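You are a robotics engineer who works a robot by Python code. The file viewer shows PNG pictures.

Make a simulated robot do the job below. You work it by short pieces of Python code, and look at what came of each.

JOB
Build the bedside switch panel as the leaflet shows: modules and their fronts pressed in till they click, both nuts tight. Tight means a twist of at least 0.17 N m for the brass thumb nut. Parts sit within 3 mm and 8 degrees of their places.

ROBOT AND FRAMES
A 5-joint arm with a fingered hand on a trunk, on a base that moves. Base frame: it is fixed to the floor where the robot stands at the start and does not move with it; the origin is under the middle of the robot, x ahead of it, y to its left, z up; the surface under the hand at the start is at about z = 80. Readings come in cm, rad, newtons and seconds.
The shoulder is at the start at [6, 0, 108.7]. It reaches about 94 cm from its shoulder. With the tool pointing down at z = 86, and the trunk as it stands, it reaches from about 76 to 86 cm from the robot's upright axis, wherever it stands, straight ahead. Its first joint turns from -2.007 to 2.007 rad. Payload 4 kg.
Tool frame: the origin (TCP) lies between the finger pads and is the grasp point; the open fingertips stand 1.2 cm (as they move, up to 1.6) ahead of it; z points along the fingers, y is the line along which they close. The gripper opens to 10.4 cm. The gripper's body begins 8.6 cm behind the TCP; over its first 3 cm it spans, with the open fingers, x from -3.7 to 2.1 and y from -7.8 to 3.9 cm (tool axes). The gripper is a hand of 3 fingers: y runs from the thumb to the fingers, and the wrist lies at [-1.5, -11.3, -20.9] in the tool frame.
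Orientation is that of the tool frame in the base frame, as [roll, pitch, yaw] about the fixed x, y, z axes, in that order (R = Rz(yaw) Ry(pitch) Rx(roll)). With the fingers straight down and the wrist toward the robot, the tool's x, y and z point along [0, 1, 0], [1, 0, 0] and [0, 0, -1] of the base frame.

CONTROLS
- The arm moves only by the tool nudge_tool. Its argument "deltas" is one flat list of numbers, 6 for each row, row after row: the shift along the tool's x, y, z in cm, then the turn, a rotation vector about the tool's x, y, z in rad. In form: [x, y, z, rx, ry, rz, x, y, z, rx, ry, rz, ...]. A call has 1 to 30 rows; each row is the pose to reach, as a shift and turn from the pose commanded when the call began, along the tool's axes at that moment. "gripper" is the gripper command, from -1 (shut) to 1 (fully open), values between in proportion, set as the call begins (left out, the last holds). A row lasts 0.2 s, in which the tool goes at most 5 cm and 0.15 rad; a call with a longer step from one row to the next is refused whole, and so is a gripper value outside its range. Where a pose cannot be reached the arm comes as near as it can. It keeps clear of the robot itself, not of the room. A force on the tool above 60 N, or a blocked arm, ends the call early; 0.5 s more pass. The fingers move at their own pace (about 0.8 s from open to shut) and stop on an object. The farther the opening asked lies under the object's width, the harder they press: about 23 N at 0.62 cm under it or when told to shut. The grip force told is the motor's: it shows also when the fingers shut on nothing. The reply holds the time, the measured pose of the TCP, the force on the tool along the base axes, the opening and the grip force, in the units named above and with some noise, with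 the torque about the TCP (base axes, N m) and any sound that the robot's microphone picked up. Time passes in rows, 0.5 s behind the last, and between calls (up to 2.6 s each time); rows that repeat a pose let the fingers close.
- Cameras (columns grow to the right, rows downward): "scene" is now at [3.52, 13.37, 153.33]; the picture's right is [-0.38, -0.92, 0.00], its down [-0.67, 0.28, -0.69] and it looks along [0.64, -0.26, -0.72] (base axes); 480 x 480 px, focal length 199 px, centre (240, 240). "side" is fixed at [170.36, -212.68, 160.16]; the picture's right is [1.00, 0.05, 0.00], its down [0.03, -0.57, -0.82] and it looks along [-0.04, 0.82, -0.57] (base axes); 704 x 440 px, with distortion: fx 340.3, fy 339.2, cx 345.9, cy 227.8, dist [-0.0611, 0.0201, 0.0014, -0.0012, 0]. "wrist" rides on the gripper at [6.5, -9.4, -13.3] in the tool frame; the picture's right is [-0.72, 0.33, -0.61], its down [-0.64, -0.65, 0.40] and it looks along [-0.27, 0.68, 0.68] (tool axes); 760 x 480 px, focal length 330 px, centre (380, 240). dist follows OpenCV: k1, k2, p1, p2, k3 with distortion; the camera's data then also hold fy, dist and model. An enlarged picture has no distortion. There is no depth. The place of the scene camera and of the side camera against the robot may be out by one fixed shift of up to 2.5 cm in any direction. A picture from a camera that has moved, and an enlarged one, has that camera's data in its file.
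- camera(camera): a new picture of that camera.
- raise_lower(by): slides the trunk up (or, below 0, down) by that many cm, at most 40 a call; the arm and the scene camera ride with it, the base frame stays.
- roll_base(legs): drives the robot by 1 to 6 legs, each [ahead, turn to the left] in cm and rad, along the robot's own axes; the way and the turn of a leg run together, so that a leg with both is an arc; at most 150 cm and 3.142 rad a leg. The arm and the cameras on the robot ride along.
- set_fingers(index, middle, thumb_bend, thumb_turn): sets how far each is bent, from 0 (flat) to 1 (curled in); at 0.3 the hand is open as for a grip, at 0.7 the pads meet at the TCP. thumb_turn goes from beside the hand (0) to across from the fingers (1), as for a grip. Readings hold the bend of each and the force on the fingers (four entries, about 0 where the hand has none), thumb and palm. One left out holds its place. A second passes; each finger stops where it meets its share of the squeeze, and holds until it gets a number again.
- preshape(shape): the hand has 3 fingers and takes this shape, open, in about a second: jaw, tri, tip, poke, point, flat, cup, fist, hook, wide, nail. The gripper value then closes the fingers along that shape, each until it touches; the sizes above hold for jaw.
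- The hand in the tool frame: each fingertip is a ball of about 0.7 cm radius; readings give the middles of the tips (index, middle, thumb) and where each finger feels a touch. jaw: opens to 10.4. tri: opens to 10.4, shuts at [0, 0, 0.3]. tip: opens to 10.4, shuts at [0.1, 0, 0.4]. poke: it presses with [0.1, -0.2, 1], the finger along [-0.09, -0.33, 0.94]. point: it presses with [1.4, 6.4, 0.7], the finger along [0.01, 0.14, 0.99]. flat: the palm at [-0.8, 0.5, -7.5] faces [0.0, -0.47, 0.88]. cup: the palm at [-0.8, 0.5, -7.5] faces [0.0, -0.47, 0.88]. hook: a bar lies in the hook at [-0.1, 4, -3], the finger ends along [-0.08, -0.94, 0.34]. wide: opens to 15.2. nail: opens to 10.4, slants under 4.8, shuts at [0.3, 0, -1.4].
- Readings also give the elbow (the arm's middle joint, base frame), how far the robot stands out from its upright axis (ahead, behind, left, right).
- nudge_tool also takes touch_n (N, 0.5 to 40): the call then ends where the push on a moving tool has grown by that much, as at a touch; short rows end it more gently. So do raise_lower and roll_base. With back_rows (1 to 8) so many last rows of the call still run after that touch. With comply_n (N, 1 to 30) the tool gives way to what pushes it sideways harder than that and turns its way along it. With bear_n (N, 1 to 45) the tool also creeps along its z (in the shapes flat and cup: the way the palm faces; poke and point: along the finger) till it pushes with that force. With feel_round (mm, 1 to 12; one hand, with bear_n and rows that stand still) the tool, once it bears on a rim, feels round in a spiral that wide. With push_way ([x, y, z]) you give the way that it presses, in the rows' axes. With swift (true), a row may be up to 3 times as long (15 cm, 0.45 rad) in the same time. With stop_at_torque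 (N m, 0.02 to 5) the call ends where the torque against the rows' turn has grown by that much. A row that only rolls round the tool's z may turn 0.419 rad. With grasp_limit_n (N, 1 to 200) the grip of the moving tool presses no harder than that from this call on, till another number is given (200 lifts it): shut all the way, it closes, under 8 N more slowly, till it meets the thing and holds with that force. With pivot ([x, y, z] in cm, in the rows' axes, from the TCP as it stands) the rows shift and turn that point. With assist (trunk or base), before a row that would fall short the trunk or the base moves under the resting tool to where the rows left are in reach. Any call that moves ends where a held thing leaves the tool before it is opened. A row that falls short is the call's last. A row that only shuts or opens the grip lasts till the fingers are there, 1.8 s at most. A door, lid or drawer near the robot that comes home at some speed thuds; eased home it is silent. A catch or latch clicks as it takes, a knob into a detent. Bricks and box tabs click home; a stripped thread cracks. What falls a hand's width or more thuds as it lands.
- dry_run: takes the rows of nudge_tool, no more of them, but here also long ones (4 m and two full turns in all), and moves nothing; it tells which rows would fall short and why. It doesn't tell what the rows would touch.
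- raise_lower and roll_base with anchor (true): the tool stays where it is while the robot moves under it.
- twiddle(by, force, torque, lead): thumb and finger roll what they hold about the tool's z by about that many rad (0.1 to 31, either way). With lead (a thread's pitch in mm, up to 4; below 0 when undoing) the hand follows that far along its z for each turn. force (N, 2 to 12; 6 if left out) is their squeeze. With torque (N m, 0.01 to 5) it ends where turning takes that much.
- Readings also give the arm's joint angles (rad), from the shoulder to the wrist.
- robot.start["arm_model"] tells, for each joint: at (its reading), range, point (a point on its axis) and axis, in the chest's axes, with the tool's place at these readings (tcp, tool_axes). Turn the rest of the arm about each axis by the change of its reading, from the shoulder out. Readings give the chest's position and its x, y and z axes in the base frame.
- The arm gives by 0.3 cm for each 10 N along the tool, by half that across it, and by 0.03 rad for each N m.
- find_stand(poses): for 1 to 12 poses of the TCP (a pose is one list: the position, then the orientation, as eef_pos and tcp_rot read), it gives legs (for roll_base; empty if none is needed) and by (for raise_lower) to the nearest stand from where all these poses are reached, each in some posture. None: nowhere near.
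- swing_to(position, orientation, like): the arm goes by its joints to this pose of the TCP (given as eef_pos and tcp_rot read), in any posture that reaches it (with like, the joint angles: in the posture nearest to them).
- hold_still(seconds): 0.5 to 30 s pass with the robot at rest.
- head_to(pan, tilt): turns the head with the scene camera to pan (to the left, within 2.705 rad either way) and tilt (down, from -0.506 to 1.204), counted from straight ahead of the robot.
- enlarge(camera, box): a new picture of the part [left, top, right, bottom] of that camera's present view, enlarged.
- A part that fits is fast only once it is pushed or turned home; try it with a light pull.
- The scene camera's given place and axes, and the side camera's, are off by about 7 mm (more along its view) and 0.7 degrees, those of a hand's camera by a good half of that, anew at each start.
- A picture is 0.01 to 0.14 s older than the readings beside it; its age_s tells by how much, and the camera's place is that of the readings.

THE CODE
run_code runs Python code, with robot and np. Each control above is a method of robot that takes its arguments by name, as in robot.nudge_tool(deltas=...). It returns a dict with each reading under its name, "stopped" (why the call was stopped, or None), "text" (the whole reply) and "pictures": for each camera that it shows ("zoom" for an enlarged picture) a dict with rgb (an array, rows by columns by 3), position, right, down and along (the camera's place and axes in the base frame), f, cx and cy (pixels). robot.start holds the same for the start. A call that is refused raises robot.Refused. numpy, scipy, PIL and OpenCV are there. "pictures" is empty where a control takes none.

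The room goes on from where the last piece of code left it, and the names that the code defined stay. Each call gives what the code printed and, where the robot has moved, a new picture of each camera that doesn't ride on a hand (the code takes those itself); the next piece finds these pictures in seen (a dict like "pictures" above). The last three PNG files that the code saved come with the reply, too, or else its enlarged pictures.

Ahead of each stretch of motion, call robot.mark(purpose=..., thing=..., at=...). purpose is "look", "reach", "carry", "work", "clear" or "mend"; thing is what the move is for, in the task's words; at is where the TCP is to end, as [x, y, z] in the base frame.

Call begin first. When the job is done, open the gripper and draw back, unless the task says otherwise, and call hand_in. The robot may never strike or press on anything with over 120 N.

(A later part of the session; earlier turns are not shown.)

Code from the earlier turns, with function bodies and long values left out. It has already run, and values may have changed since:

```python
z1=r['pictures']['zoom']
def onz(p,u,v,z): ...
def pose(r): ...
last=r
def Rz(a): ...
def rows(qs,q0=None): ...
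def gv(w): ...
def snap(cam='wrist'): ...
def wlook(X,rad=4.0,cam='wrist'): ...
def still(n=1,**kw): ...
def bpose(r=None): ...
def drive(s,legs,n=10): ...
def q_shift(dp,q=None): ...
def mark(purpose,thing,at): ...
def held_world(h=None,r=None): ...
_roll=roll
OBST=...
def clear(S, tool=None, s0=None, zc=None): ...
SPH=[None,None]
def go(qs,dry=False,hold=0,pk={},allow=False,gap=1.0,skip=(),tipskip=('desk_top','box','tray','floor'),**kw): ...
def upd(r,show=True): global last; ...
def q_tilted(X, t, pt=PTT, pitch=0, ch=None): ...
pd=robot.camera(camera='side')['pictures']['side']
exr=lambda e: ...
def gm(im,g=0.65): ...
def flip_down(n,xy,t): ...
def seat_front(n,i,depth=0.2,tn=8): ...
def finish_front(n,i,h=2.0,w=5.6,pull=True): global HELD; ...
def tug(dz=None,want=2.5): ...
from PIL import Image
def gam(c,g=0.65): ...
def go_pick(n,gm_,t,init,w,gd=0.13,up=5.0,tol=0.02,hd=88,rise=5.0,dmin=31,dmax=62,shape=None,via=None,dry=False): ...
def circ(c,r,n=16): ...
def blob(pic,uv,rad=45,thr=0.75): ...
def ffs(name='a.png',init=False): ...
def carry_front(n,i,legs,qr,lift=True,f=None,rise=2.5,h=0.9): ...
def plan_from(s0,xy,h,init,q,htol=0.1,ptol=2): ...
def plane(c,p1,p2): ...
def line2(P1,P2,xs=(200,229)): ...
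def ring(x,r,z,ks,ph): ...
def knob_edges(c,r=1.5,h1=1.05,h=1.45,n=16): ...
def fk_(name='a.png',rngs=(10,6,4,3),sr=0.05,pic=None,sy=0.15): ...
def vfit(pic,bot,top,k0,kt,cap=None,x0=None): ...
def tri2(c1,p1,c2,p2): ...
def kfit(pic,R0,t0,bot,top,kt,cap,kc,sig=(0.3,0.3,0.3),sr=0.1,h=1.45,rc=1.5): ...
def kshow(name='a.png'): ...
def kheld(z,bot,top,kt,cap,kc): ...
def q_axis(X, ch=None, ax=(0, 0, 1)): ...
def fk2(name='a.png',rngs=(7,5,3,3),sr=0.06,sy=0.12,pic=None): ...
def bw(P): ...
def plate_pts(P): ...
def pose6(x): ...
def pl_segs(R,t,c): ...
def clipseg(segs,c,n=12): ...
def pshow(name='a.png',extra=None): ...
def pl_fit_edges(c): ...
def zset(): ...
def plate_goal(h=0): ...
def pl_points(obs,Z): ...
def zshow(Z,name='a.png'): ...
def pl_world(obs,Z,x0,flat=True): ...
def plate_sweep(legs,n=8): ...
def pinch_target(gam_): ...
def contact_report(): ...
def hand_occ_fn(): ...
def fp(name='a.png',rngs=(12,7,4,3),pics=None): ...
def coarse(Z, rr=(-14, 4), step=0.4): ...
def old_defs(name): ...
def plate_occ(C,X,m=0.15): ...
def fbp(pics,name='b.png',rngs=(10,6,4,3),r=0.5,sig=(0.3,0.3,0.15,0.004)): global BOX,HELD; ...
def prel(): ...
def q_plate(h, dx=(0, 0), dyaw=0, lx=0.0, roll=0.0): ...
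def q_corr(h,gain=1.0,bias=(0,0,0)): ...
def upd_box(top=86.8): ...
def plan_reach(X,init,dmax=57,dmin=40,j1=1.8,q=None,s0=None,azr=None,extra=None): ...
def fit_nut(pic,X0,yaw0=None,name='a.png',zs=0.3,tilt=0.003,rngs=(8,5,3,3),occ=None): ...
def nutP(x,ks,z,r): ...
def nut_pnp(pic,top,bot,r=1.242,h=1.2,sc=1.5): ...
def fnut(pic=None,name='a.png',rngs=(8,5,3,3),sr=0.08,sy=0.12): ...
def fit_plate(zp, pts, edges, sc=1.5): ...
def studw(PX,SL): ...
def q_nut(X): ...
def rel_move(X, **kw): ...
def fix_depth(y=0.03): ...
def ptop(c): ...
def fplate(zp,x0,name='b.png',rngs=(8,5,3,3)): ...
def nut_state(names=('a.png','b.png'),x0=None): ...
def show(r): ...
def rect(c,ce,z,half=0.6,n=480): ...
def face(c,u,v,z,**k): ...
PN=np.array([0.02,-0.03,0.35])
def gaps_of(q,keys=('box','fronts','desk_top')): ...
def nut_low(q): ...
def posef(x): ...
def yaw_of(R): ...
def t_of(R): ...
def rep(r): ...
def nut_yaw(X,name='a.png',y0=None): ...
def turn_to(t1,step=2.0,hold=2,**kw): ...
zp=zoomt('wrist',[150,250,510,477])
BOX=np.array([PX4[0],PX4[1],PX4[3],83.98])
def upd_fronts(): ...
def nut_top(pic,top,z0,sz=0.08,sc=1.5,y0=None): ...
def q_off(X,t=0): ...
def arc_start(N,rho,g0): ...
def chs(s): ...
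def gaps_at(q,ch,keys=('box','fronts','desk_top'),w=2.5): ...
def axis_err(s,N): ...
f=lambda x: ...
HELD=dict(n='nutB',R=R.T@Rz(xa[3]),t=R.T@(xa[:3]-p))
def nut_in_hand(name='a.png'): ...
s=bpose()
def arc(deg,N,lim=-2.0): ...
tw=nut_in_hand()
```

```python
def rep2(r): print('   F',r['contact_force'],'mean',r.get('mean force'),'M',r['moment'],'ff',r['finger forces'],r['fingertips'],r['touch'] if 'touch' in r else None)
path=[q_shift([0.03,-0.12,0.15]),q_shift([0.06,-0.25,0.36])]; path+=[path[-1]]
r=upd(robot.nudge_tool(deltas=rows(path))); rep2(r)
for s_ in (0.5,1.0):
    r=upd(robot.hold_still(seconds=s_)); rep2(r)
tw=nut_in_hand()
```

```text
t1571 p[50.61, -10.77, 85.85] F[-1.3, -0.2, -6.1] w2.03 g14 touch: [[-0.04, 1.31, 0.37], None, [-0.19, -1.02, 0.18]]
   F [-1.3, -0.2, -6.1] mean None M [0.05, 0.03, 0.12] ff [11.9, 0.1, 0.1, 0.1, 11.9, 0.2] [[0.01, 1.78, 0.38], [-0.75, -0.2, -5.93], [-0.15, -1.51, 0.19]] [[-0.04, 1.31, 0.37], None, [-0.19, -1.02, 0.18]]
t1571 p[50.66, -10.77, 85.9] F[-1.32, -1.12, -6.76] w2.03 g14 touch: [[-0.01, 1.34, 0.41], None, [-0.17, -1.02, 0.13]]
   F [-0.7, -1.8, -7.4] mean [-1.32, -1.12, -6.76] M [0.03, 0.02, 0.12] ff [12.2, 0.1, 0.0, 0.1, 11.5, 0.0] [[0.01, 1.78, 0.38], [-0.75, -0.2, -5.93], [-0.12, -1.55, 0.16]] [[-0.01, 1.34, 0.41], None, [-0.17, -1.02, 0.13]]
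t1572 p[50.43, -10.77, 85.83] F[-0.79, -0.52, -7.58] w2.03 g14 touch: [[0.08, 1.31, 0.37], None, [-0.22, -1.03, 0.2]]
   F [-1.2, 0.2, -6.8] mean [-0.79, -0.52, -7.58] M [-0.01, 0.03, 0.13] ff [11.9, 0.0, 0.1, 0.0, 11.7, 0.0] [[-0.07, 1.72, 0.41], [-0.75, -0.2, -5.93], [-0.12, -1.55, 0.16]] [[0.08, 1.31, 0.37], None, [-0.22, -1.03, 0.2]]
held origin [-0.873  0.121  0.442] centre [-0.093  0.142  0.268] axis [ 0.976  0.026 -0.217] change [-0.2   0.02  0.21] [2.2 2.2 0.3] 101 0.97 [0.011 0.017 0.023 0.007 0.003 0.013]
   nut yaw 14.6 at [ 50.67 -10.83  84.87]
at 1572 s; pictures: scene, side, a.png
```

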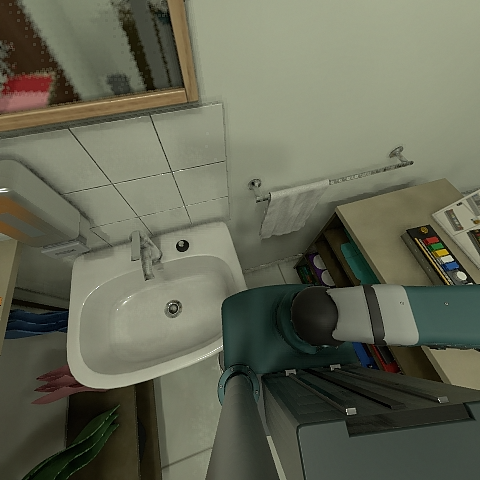

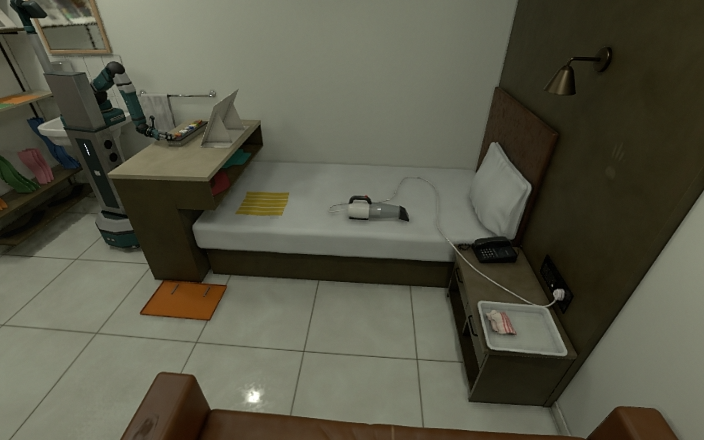

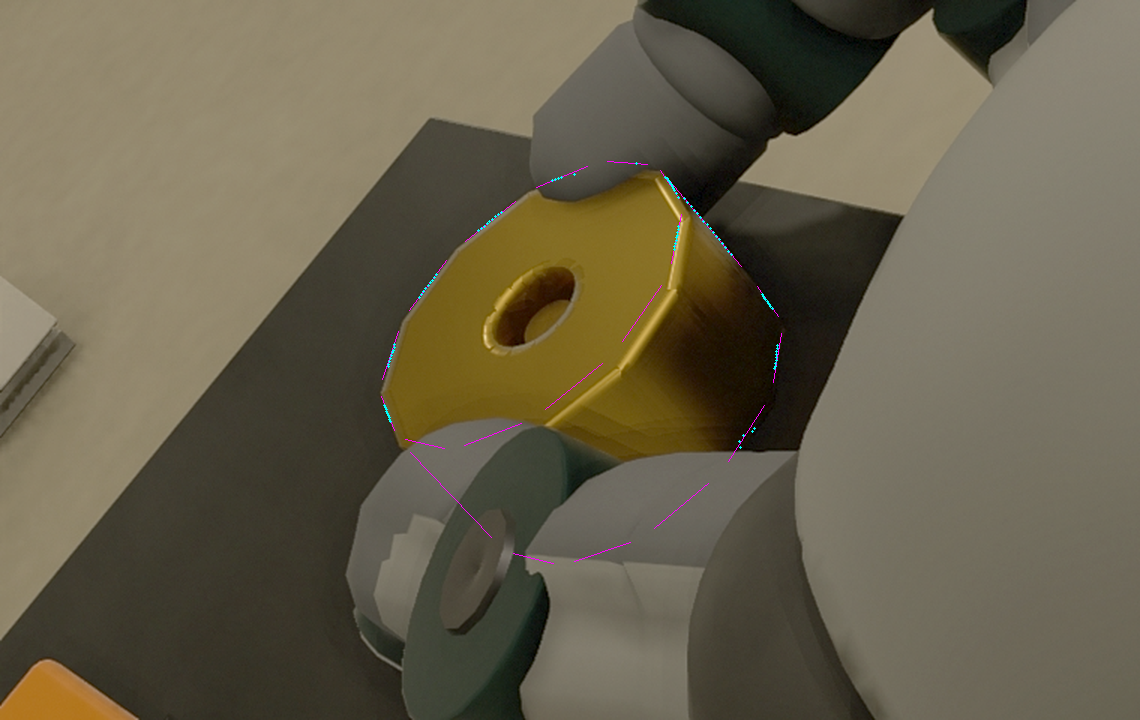

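```python
path=[q_shift([0.03,0.02,-0.2]),q_shift([0.06,0.03,-0.42])]; path+=[path[-1]]
r=upd(robot.nudge_tool(deltas=rows(path))); rep2(r)
r=still(3,gripper=-1,grasp_limit_n=22); rep2(r)
HELD['t']=HELD['t']+[0.2,0,-0.15]
tw=nut_in_hand()
s1=snap('scene'); Image.fromarray(gm(s1['rgb'])).resize((960,960),Image.LANCZOS).save('b.png')
```

```text
t1573 p[50.58, -10.89, 85.84] F[-1.7, -2.3, -1.3] w2.05 g14 touch: [[-0.04, 1.25, 0.31], None, [0.0, -0.98, 0.18]]
   F [-1.7, -2.3, -1.3] mean None M [-0.03, -0.02, 0.13] ff [13.5, 0.0, 0.0, 0.0, 12.2, 0.0] [[-0.07, 1.72, 0.41], [-0.75, -0.2, -5.93], [0.03, -1.55, 0.24]] [[-0.04, 1.25, 0.31], None, [0.0, -0.98, 0.18]]
t1574 p[50.51, -10.81, 85.51] F[-1.35, -1.9, -0.71] w2.01 g22 touch: [[0.14, 1.3, 0.4], [-1.71, 0.91, -3.35], [0.12, -0.96, 0.25]]
   F [-1.5, -2.7, -0.5] mean [-1.35, -1.9, -0.71] M [0.0, 0.04, 0.13] ff [20.3, 1.4, 0.0, 0.0, 19.0, 0.1] [[0.13, 1.7, 0.38], [-0.75, -0.2, -5.93], [0.03, -1.55, 0.24]] [[0.14, 1.3, 0.4], [-1.71, 0.91, -3.35], [0.12, -0.96, 0.25]]
held origin [-0.609  0.074  0.356] centre [0.167 0.083 0.161] axis [ 0.97   0.011 -0.244] change [ 0.06 -0.06  0.04] [-0.8 -1.6 -0.7] 127 0.96 [0.008 0.012 0.017 0.003 0.002 0.012]
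   nut yaw 14.0 at [ 50.72 -10.83  84.83]
at 1574 s; pictures: scene, side, a.png, b.png
```

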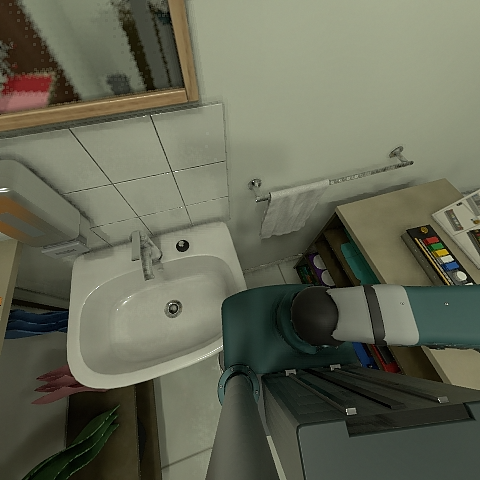

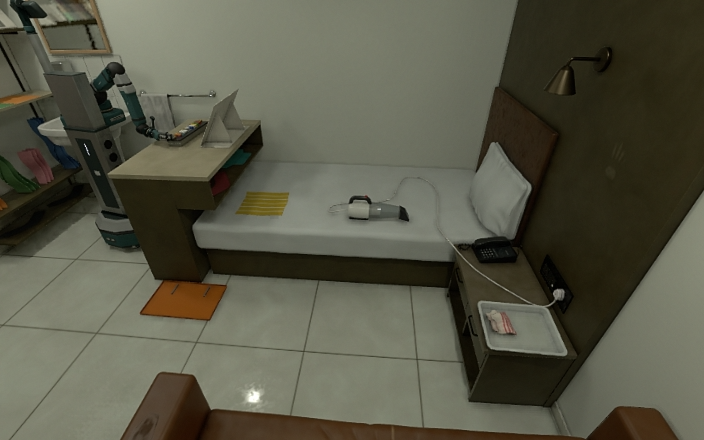

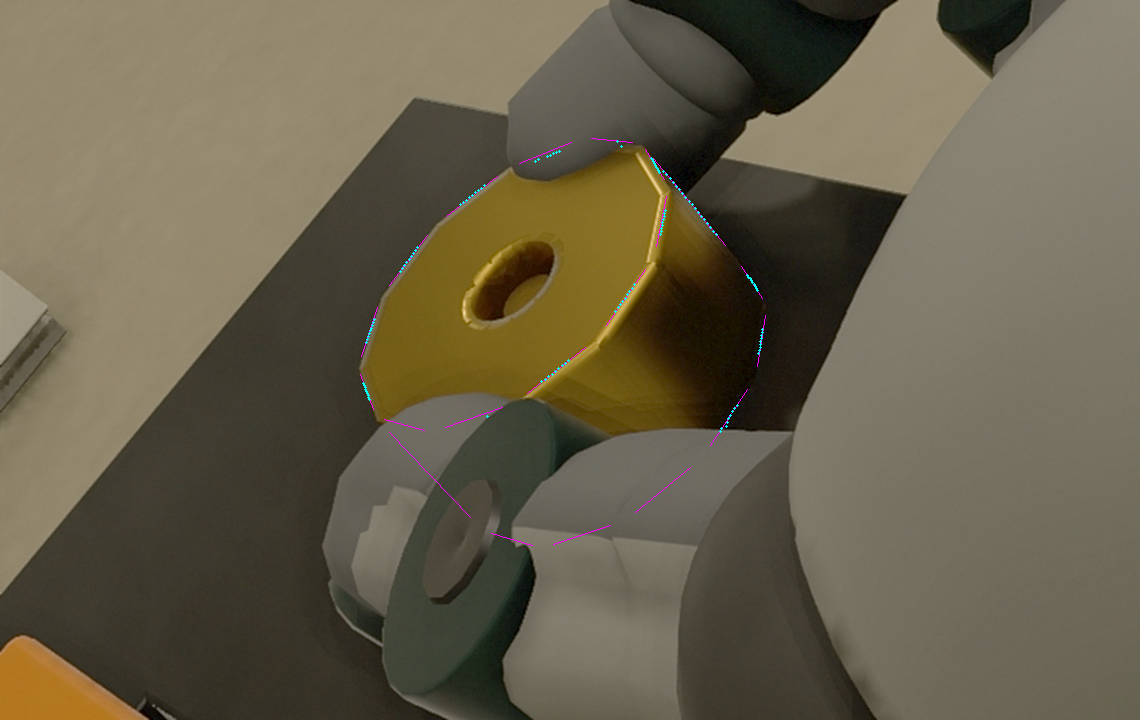

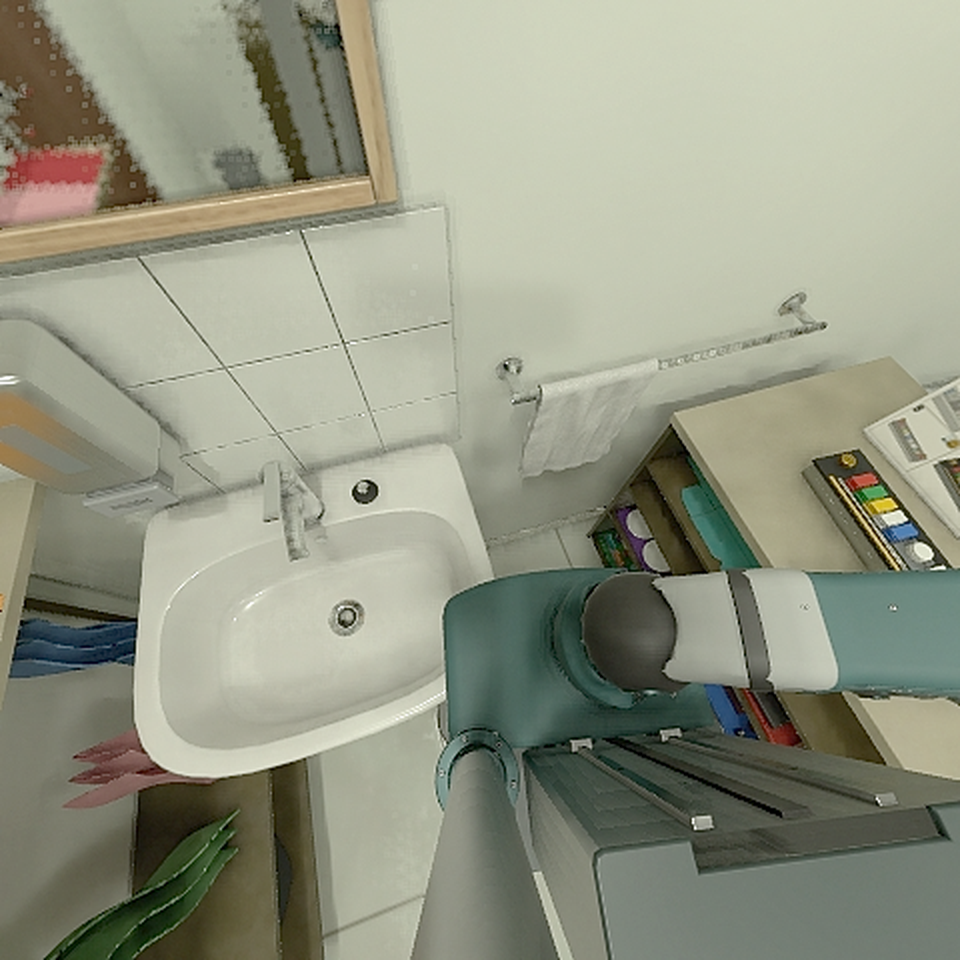

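```python
print(axis_err(bpose(),tw))
r=arc(4,tw,lim=-5.0); rep2(r); tw=nut_in_hand()
zp=snap(); Image.fromarray(gm(zp['rgb'])).save('b.png')
```

```text
-0.2754015646862067
[ 8.8 38.2 -5.1  0.8 24.  16.4]
Traceback (most recent call last):
  File "code512", line 2, in <module>
    r=arc(4,tw,lim=-5.0); rep2(r); tw=nut_in_hand()
  File "code508", line 4, in arc
    SPH[1]=None; G=clear(drive(s,L,6)).reshape(-1,7).min(1); print(G.round(1)); assert G.min()>lim,G
                                                                                       ^^^^^^^^^^^
AssertionError: [ 8.783 38.203 -5.113  0.841 23.954 16.364]
at 1574 s; pictures: none, as the robot has not moved
```

```python
sN=bpose(); sO=np.array([-8.7,-20.6,np.radians(99.4)]); Rd=Rz(sO[2]-sN[2])
cO=dict(s1); cO['position']=Rd@(np.array(s1['position'])-np.r_[sN[:2],0])+np.r_[sO[:2],0]
for k in('right','down','along'): cO[k]=Rd@np.array(s1[k])
print([onz(cO,u_,v_,0).round(1) for u_,v_ in((207,268),(221,273),(234,268),(236,255))])
Image.fromarray(gm(pd['rgb'])).crop((40,90,200,250)).resize((800,800),Image.LANCZOS).save('a.png')
```

```text
[array([-54.5,  27.7,   0. ]), array([-43.1,  24.4,   0. ]), array([-33.3,  29.1,   0. ]), array([-32.6,  40.2,   0. ])]
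at 1574 s; pictures: a.png
```

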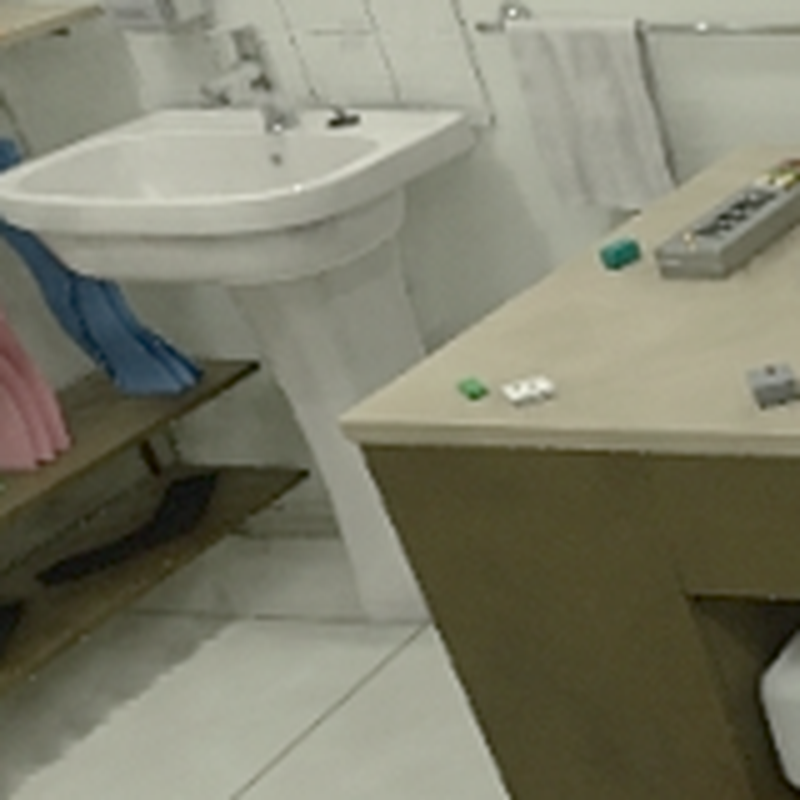

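```python
OBST['ped']=([(-56,27),(-43,24),(-36,26),(-32.5,29.5),(-31.5,36),(-31.5,55),(-56,55)],0,65)
r=arc(4,tw,lim=-3.0); rep2(r); tw=nut_in_hand()
```

```text
[ 8.8 38.2 -1.7  0.8 24.  16.4]
t1575 p[50.7, -10.6, 85.53] F[0.3, 2.5, 0.2] w1.93 g22 touch: [[0.2, 1.26, 0.33], [-1.76, 0.94, -3.24], [0.07, -1.09, 0.3]]
base [-6.68  7.4 ] 72.8 planned [-6.79  7.47] 72.6 read [-6.77, 7.36, 1.267]
   t 75.4 yaw -78.7 tips yaw -74.1 M [-0.01, 0.13, 0.15] ff [19.9, 2.7, 0.1, 0.0, 21.6, 0.1] [[0.18, 1.61, 0.41], [-0.75, -0.2, -5.93], [0.08, -1.59, 0.17]]
   F [0.3, 2.5, 0.2] mean None M [-0.01, 0.13, 0.15] ff [19.9, 2.7, 0.1, 0.0, 21.6, 0.1] [[0.18, 1.61, 0.41], [-0.75, -0.2, -5.93], [0.08, -1.59, 0.17]] [[0.2, 1.26, 0.33], [-1.76, 0.94, -3.24], [0.07, -1.09, 0.3]]
held origin [-0.613  0.046  0.434] centre [0.163 0.052 0.24 ] axis [ 0.97   0.008 -0.242] change [-0.   -0.03  0.08] [-0.2  0.1  2.5] 124 0.94 [0.008 0.013 0.018 0.003 0.002 0.011]
   nut yaw 12.8 at [ 50.97 -10.59  84.83]
at 1575 s; pictures: scene, side, a.png
```

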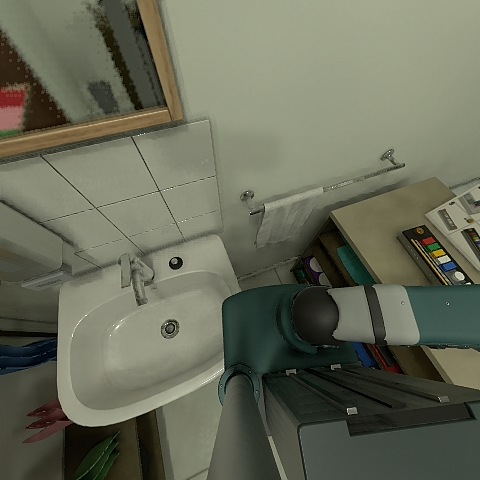

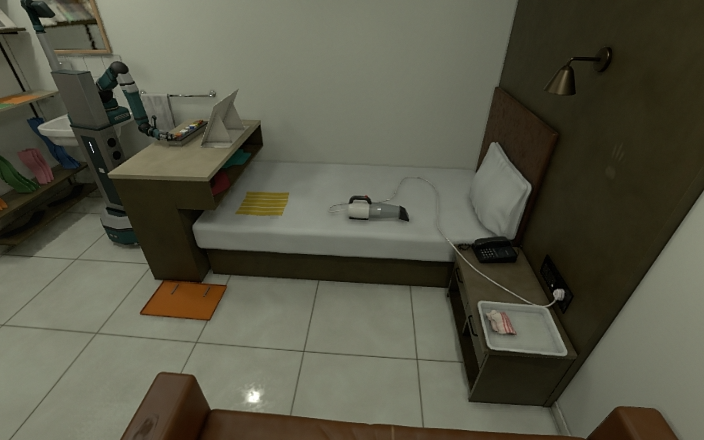

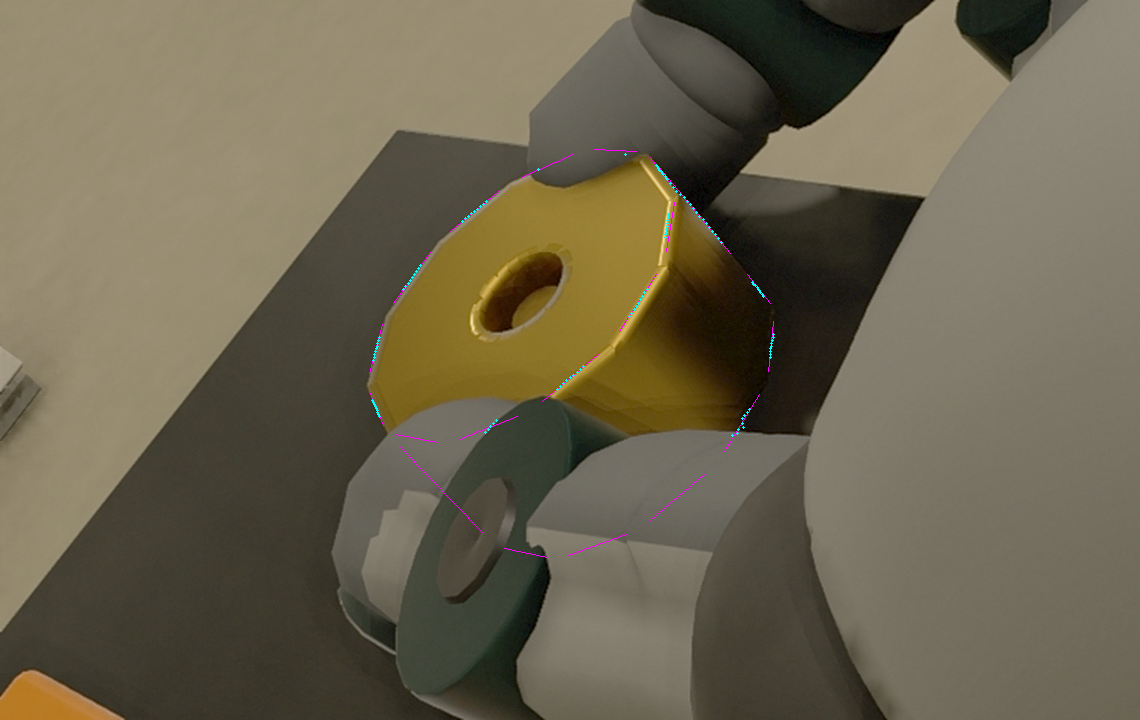

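```python
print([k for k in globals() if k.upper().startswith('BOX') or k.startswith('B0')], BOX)
for k in globals().copy():
    if k.upper().startswith('BOX') and not callable(globals()[k]): print(k,globals()[k])
Image.fromarray(gm(z1['rgb'])).resize((960,960),Image.LANCZOS).save('a.png')
def arc_range(N,rho):
    ok=[]
    for g in np.arange(-40,65,1.):
        s=arc_start(N,rho,np.radians(g)); SPH[1]=None; G=clear(s[None]); 
        if G[0]>-3 and G[1]>0 and G[2]>-2.5 and G[3:].min()>0: ok.append(g)
    return (min(ok),max(ok)) if ok else None
NA=bw([0.08,17.03,0.82]); print(NA)
for rho in (52,55,58,62,68,74,80,86): print(rho,arc_range(tw,rho),arc_range(NA,rho))
```

```text
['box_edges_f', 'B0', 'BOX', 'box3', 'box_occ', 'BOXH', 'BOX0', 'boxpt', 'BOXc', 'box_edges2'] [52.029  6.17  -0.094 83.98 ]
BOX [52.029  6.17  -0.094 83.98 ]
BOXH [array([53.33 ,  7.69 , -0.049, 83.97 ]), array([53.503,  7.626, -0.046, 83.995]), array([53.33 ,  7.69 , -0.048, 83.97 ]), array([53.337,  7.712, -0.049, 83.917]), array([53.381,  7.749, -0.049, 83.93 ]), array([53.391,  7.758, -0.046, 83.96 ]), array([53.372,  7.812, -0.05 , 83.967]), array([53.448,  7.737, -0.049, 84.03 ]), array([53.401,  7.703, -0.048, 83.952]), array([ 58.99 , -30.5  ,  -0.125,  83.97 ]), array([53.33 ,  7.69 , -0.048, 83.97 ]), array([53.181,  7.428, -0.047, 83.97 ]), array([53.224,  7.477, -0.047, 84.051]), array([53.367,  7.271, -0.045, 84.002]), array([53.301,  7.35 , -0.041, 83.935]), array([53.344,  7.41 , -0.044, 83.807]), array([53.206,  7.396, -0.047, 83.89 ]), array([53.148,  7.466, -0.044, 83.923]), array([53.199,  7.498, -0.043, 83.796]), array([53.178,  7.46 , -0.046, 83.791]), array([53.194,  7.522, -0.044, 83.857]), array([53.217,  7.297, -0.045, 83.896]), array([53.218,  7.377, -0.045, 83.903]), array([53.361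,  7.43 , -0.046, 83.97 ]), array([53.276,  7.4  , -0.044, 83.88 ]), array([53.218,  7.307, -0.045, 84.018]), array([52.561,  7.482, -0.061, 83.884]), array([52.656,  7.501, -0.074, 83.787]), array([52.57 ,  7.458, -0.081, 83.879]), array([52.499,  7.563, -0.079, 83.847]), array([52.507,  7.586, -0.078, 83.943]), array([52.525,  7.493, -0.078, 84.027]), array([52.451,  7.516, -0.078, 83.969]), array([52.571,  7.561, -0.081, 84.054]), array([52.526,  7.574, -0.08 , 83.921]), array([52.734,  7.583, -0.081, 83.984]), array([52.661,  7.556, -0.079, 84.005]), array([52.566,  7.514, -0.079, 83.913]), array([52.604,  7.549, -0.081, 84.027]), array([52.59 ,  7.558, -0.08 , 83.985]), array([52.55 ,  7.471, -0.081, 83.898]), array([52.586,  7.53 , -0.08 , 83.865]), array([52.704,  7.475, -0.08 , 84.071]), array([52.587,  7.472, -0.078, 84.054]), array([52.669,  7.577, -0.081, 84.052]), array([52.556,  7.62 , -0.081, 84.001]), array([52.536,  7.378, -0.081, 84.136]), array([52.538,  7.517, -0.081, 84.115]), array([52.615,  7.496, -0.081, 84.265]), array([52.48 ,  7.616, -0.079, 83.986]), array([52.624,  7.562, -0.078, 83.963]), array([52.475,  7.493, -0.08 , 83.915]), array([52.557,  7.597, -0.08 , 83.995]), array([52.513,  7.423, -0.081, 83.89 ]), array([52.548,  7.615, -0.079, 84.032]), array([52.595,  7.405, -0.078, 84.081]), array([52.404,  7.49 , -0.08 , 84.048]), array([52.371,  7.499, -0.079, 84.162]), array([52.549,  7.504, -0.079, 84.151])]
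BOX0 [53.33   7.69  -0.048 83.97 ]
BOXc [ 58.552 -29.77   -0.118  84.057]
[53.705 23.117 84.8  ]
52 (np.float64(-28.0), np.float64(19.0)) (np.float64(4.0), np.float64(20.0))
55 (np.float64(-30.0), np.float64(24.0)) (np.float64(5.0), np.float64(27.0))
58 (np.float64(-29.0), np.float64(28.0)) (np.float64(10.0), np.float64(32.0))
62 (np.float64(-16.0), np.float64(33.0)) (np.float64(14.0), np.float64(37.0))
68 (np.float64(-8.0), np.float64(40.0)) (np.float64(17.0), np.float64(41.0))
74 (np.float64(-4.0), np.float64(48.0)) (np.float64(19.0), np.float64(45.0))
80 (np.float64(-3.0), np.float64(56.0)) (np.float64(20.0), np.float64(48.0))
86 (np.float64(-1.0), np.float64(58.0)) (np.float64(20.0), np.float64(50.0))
at 1575 s; pictures: a.png
```

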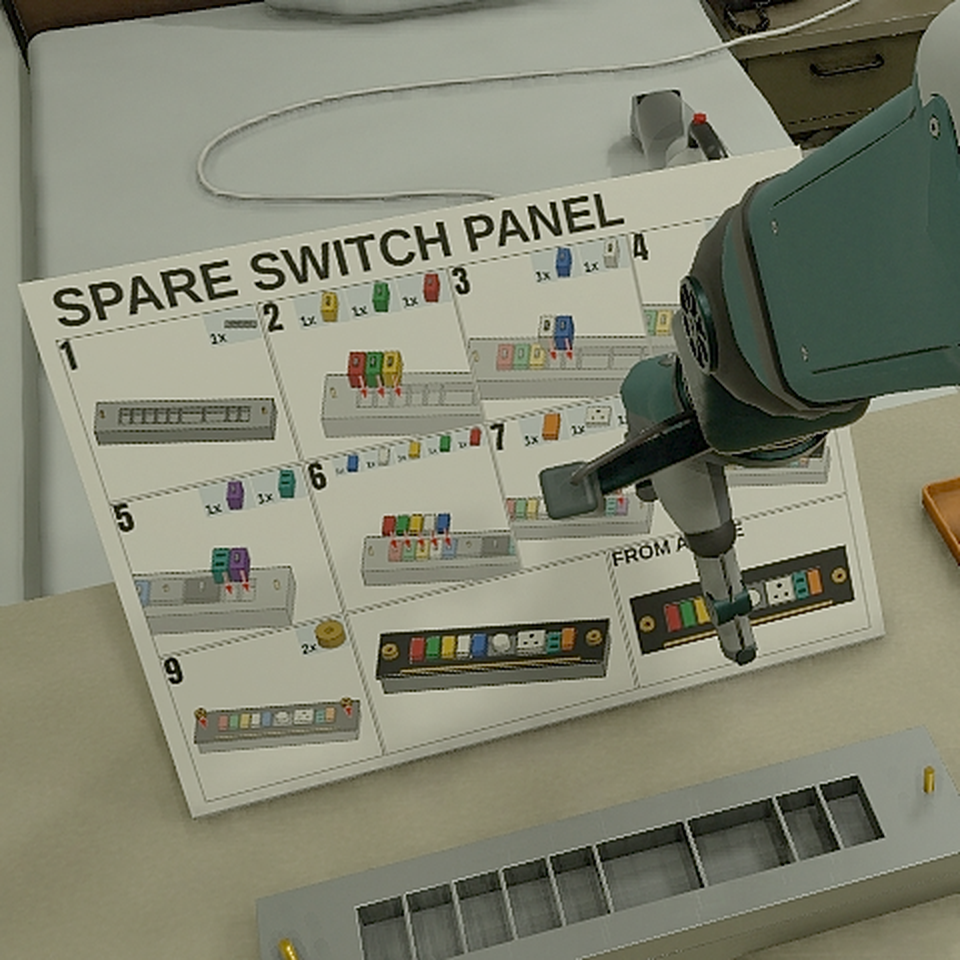

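```python
NB=np.r_[tw[:2],84.86]; HELD=None
mark('mend','second brass thumb nut',NB+[0,0,1.0])
r=still(2,gripper=gv(3.3)); rep2(r)
pic=wlook(NB+[0,0,0.9],2.6); Image.fromarray(gm(pic['rgb'])).resize((1140,720),Image.LANCZOS).save('b.png')
TG0=np.radians(45)
q1=q_shift([0,0,1.6]); qe=q_tilted(NB+[0,0,3.0],TG0,pt=PN)
r=go([q1,qe],pk=dict(vmax=2,wmax=0.12,blend=0.8,vend=0.5,acc=0.6),gap=-9,skip=('box','fronts')); assert pose(r)[0][2]>87.6
r=arc(-35,NB,lim=-3.0); print('axis error',axis_err(bpose(),NB))
pic=wlook(NB+[0,0,1.3],3.0); Image.fromarray(gm(pic['rgb'])).resize((1140,720),Image.LANCZOS).save('a.png'); p,R=pose(last); print(p+R@PN-NB)
```

```text
t1577 p[50.64, -10.57, 85.71] F[-0.72, 0.19, 1.9] w3.26 g0 touch: [None, [-1.64, 1.0, -2.7], None]
   F [-1.0, 1.4, 4.1] mean [-0.72, 0.19, 1.9] M [-0.06, 0.16, -0.06] ff [0.0, 4.7, 0.0, 0.0, 0.0, 0.1] [[0.08, 2.43, 0.4], [-0.97, -0.44, -4.43], [0.01, -2.42, 0.31]] [None, [-1.64, 1.0, -2.7], None]
t1579 p[50.8, -10.67, 88.0] F[-0.3, -0.1, 0.4] w3.19 g0
[ 5.4 20.2 -1.7  0.9 16.9 16.3]
t1581 p[50.93, -10.87, 88.17] F[0.0, 0.9, -1.0] w3.19 g0
base [ -6.6 -28.8] 107.5 planned [ -6.56 -28.86] 107.8 read [-6.52, -29.07, 1.873]
   t 44.9 yaw -35.2 tips yaw -34.5 M [0.02, 0.0, -0.03] ff [0.0, 0.0, 0.0, 0.0, 0.1, 0.0] [[-0.02, 2.27, 0.42], [-0.89, -0.4, -4.69], [0.01, -2.42, 0.31]]
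axis error 0.003530520924179009
[ 0.086 -0.044  3.076]
at 1581 s; pictures: scene, side, b.png, a.png
```

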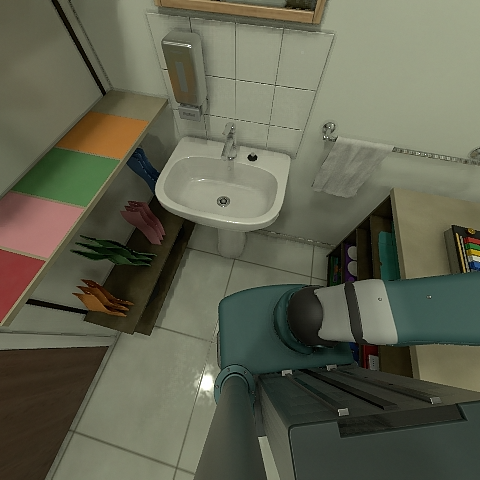

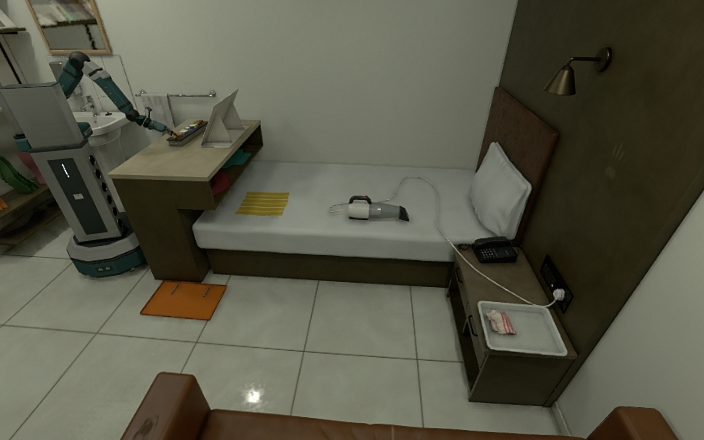

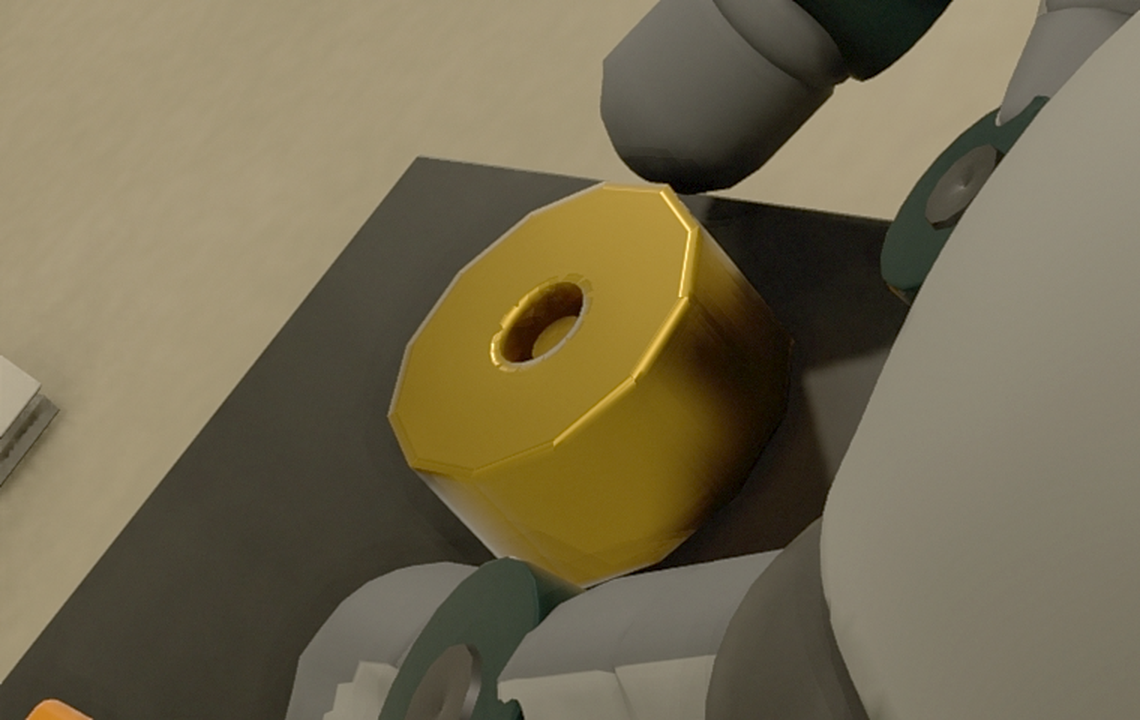

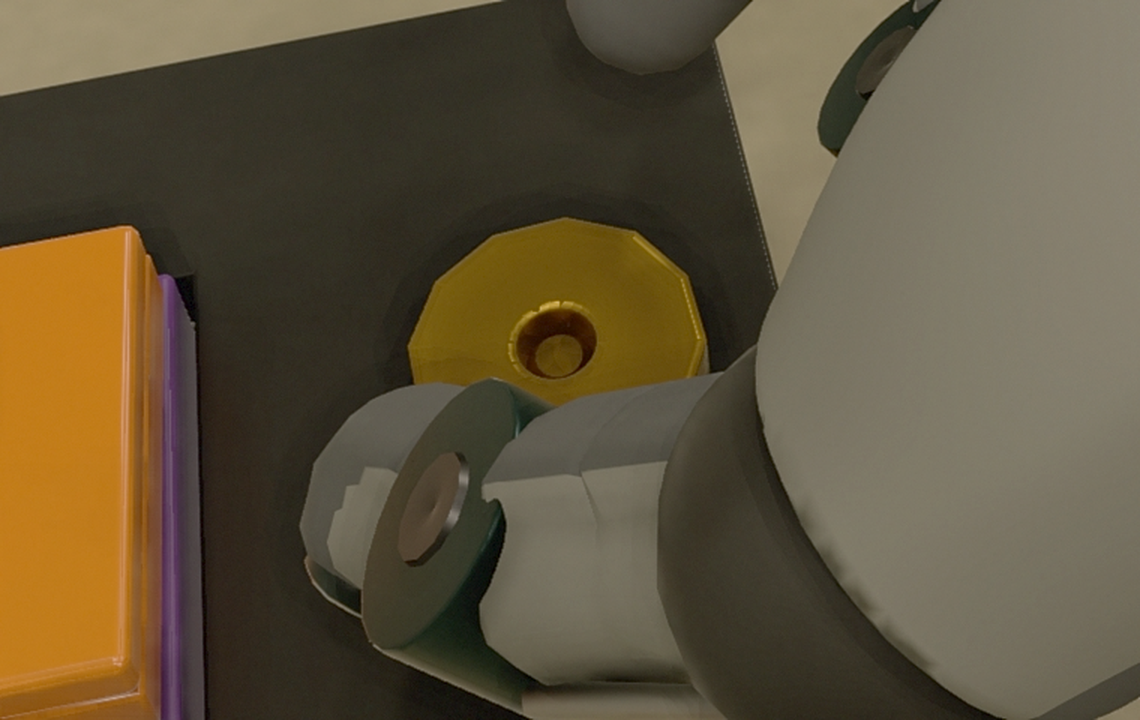

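```python
xa=nut_top(pic,dict(enumerate([(408,347),(435,282),(493,235),(567,217),(638,232),(689,276),(704,341)])),84.88)
p,R=pose(last); d=np.r_[xa[:2],84.88+0.80]-(p+R@PN); print(d); assert np.linalg.norm(d[:2])<0.7
mark('work','second brass thumb nut',p+d)
r=go([q_shift(d*[1,1,0.4]),q_shift(d)],pk=dict(vmax=0.7,vend=0.07,acc=0.13,blend=0.3),gap=-9,skip=('box','fronts'),touch_n=1.5); rep(r)
pic=wlook(xa[:3]+[0,0,0.9],2.6); p,R=pose(pic['read'])
HELD=dict(n='nutB',R=R.T@Rz(xa[3]),t=R.T@(xa[:3]-p)); fnut(pic,rngs=(20,12,7,4,3),sr=0.01,sy=0.2); Rw,tw=held_world(r=pic['read'])
e=p+R@PN-tw; yh=R[:,1]; zh=np.cross([0,0,1],yh); print('along %.2f across %.2f height %.2f'%(e@yh,e@zh,e[2]),np.degrees(np.arctan2(Rw[1,0],Rw[0,0])))
```

```text
nut [ 51.026 -10.48   85.081] vertex 0 at 72.6 res 0.91
[-0.03   0.159 -2.256]
t1583 p[50.9, -10.78, 85.99] F[-0.6, 0.2, 0.5] w3.17 g0 touch: [None, None, [-0.48, -2.7, 1.24]] stopped: stopped in row 8: the force on the tool changed by as much as was asked; the commanded pose now lies on the ro
   t 45.1 yaw -35.2 tips yaw -34.3 M [0.04, 0.05, 0.0] ff [0.0, 0.0, 0.0, 0.0, 0.8, 0.1] [[-0.02, 2.27, 0.42], [-0.89, -0.4, -4.69], [0.02, -2.4, 0.28]]
held origin [-0.599 -0.016  0.899] centre [-0.025  0.007  0.342] axis [ 0.717  0.029 -0.696] change [-0.17  0.08  0.04] [2.  0.1 0.4] 152 0.93 [0.008 0.012 0.017 0.003 0.004 0.013]
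along -0.01 across 0.05 height 0.83 72.97538986446874
at 1583 s; pictures: scene, side, a.png
```

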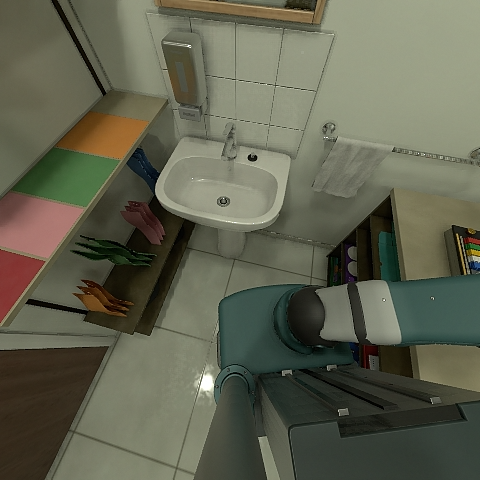

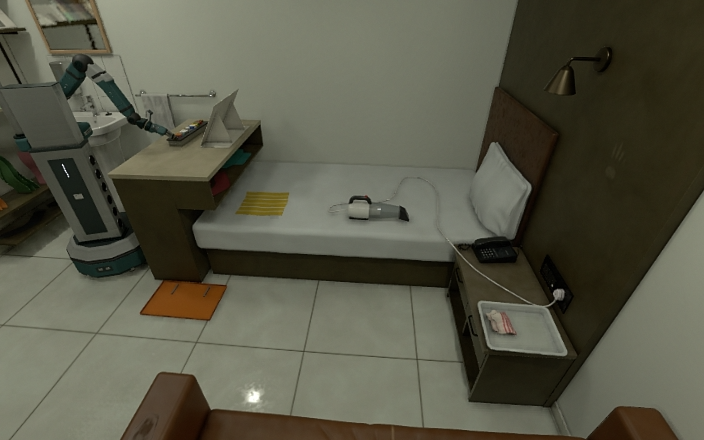

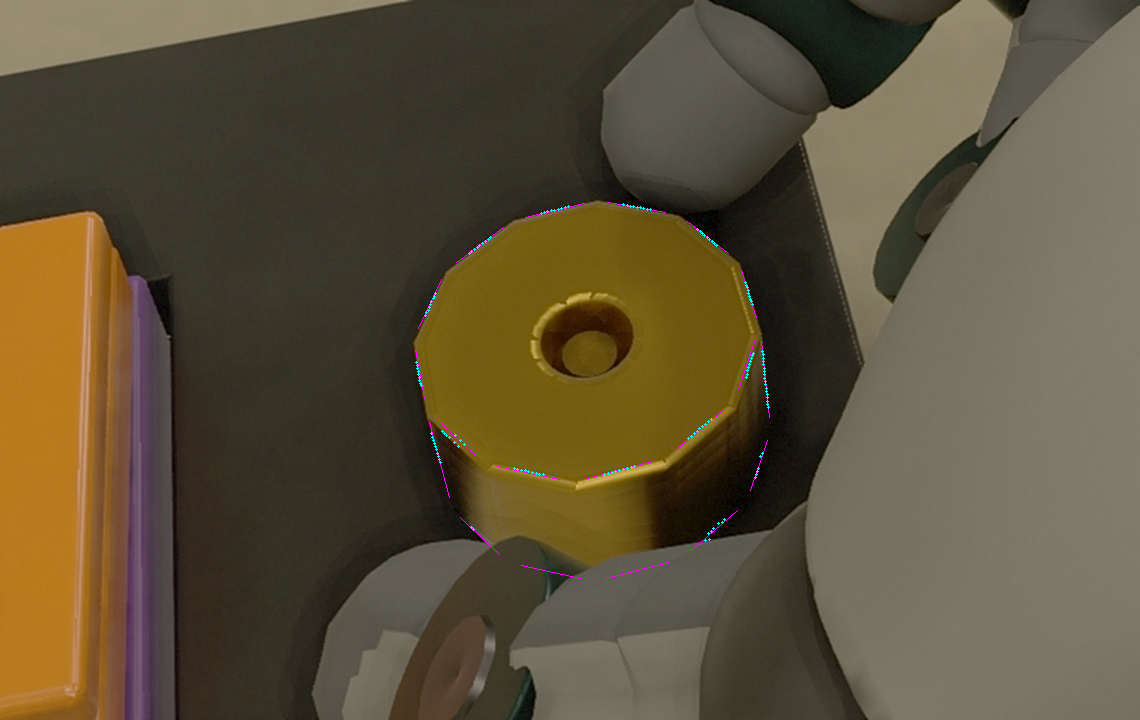

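```python
r=still(3,gripper=-1,grasp_limit_n=16); rep(r); rep2(r)
assert 1.7<r['width']<2.3
T=np.array(r['fingertips']); PV=(T[0]+T[2])/2; print(PV); assert abs(PV[0])<0.2
r=turn_to(69,step=3.0,hold=1); rep2(r)
Rw,tw=held_world(r=pic['read']); p,R=pose(last); HELD=dict(n='nutB',R=R.T@Rw,t=R.T@(tw-p)); tw=nut_in_hand()
```

```text
t1585 p[50.87, -10.85, 85.94] F[0.28, 0.3, 0.29] w1.93 g15 touch: [[0.1, 1.23, 0.24], None, [0.14, -1.23, 0.48]]
   t 45.1 yaw -35.2 tips yaw -32.9 M [0.03, 0.01, 0.0] ff [15.1, 0.1, 0.0, 0.0, 15.7, 0.0] [[0.18, 1.66, 0.41], [-0.92, -0.22, -5.44], [0.13, -1.6, 0.28]]
   F [0.3, 0.0, 0.2] mean [0.28, 0.3, 0.29] M [0.03, 0.01, 0.0] ff [15.1, 0.1, 0.0, 0.0, 15.7, 0.0] [[0.18, 1.66, 0.41], [-0.92, -0.22, -5.44], [0.13, -1.6, 0.28]] [[0.1, 1.23, 0.24], None, [0.14, -1.23, 0.48]]
[0.155 0.03  0.345]
t1587 p[50.78, -10.67, 85.87] F[-1.5, -2.8, 0.2] w1.98 g16 touch: [[0.09, 1.4, 0.31], None, [0.04, -1.05, 0.4]]
   t 69.2 yaw -42.8 tips yaw -35.7 M [-0.03, 0.11, 0.18] ff [18.1, 0.0, 0.1, 0.1, 16.9, 0.1] [[0.2, 1.65, 0.47], [-0.97, -0.26, -5.9], [-0.01, -1.48, 0.13]]
   F [-1.5, -2.8, 0.2] mean None M [-0.03, 0.11, 0.18] ff [18.1, 0.0, 0.1, 0.1, 16.9, 0.1] [[0.2, 1.65, 0.47], [-0.97, -0.26, -5.9], [-0.01, -1.48, 0.13]] [[0.09, 1.4, 0.31], None, [0.04, -1.05, 0.4]]
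held origin [-0.832  0.113  0.49 ] centre [-0.081  0.113  0.214] axis [ 0.939  0.    -0.345] change [-0.03 -0.03 -0.04] [-1.5  0.3 -2.9] 126 0.91 [0.014 0.022 0.033 0.004 0.005 0.024]
   nut yaw 70.1 at [ 50.97 -10.62  84.92]
at 1587 s; pictures: scene, side, a.png
```

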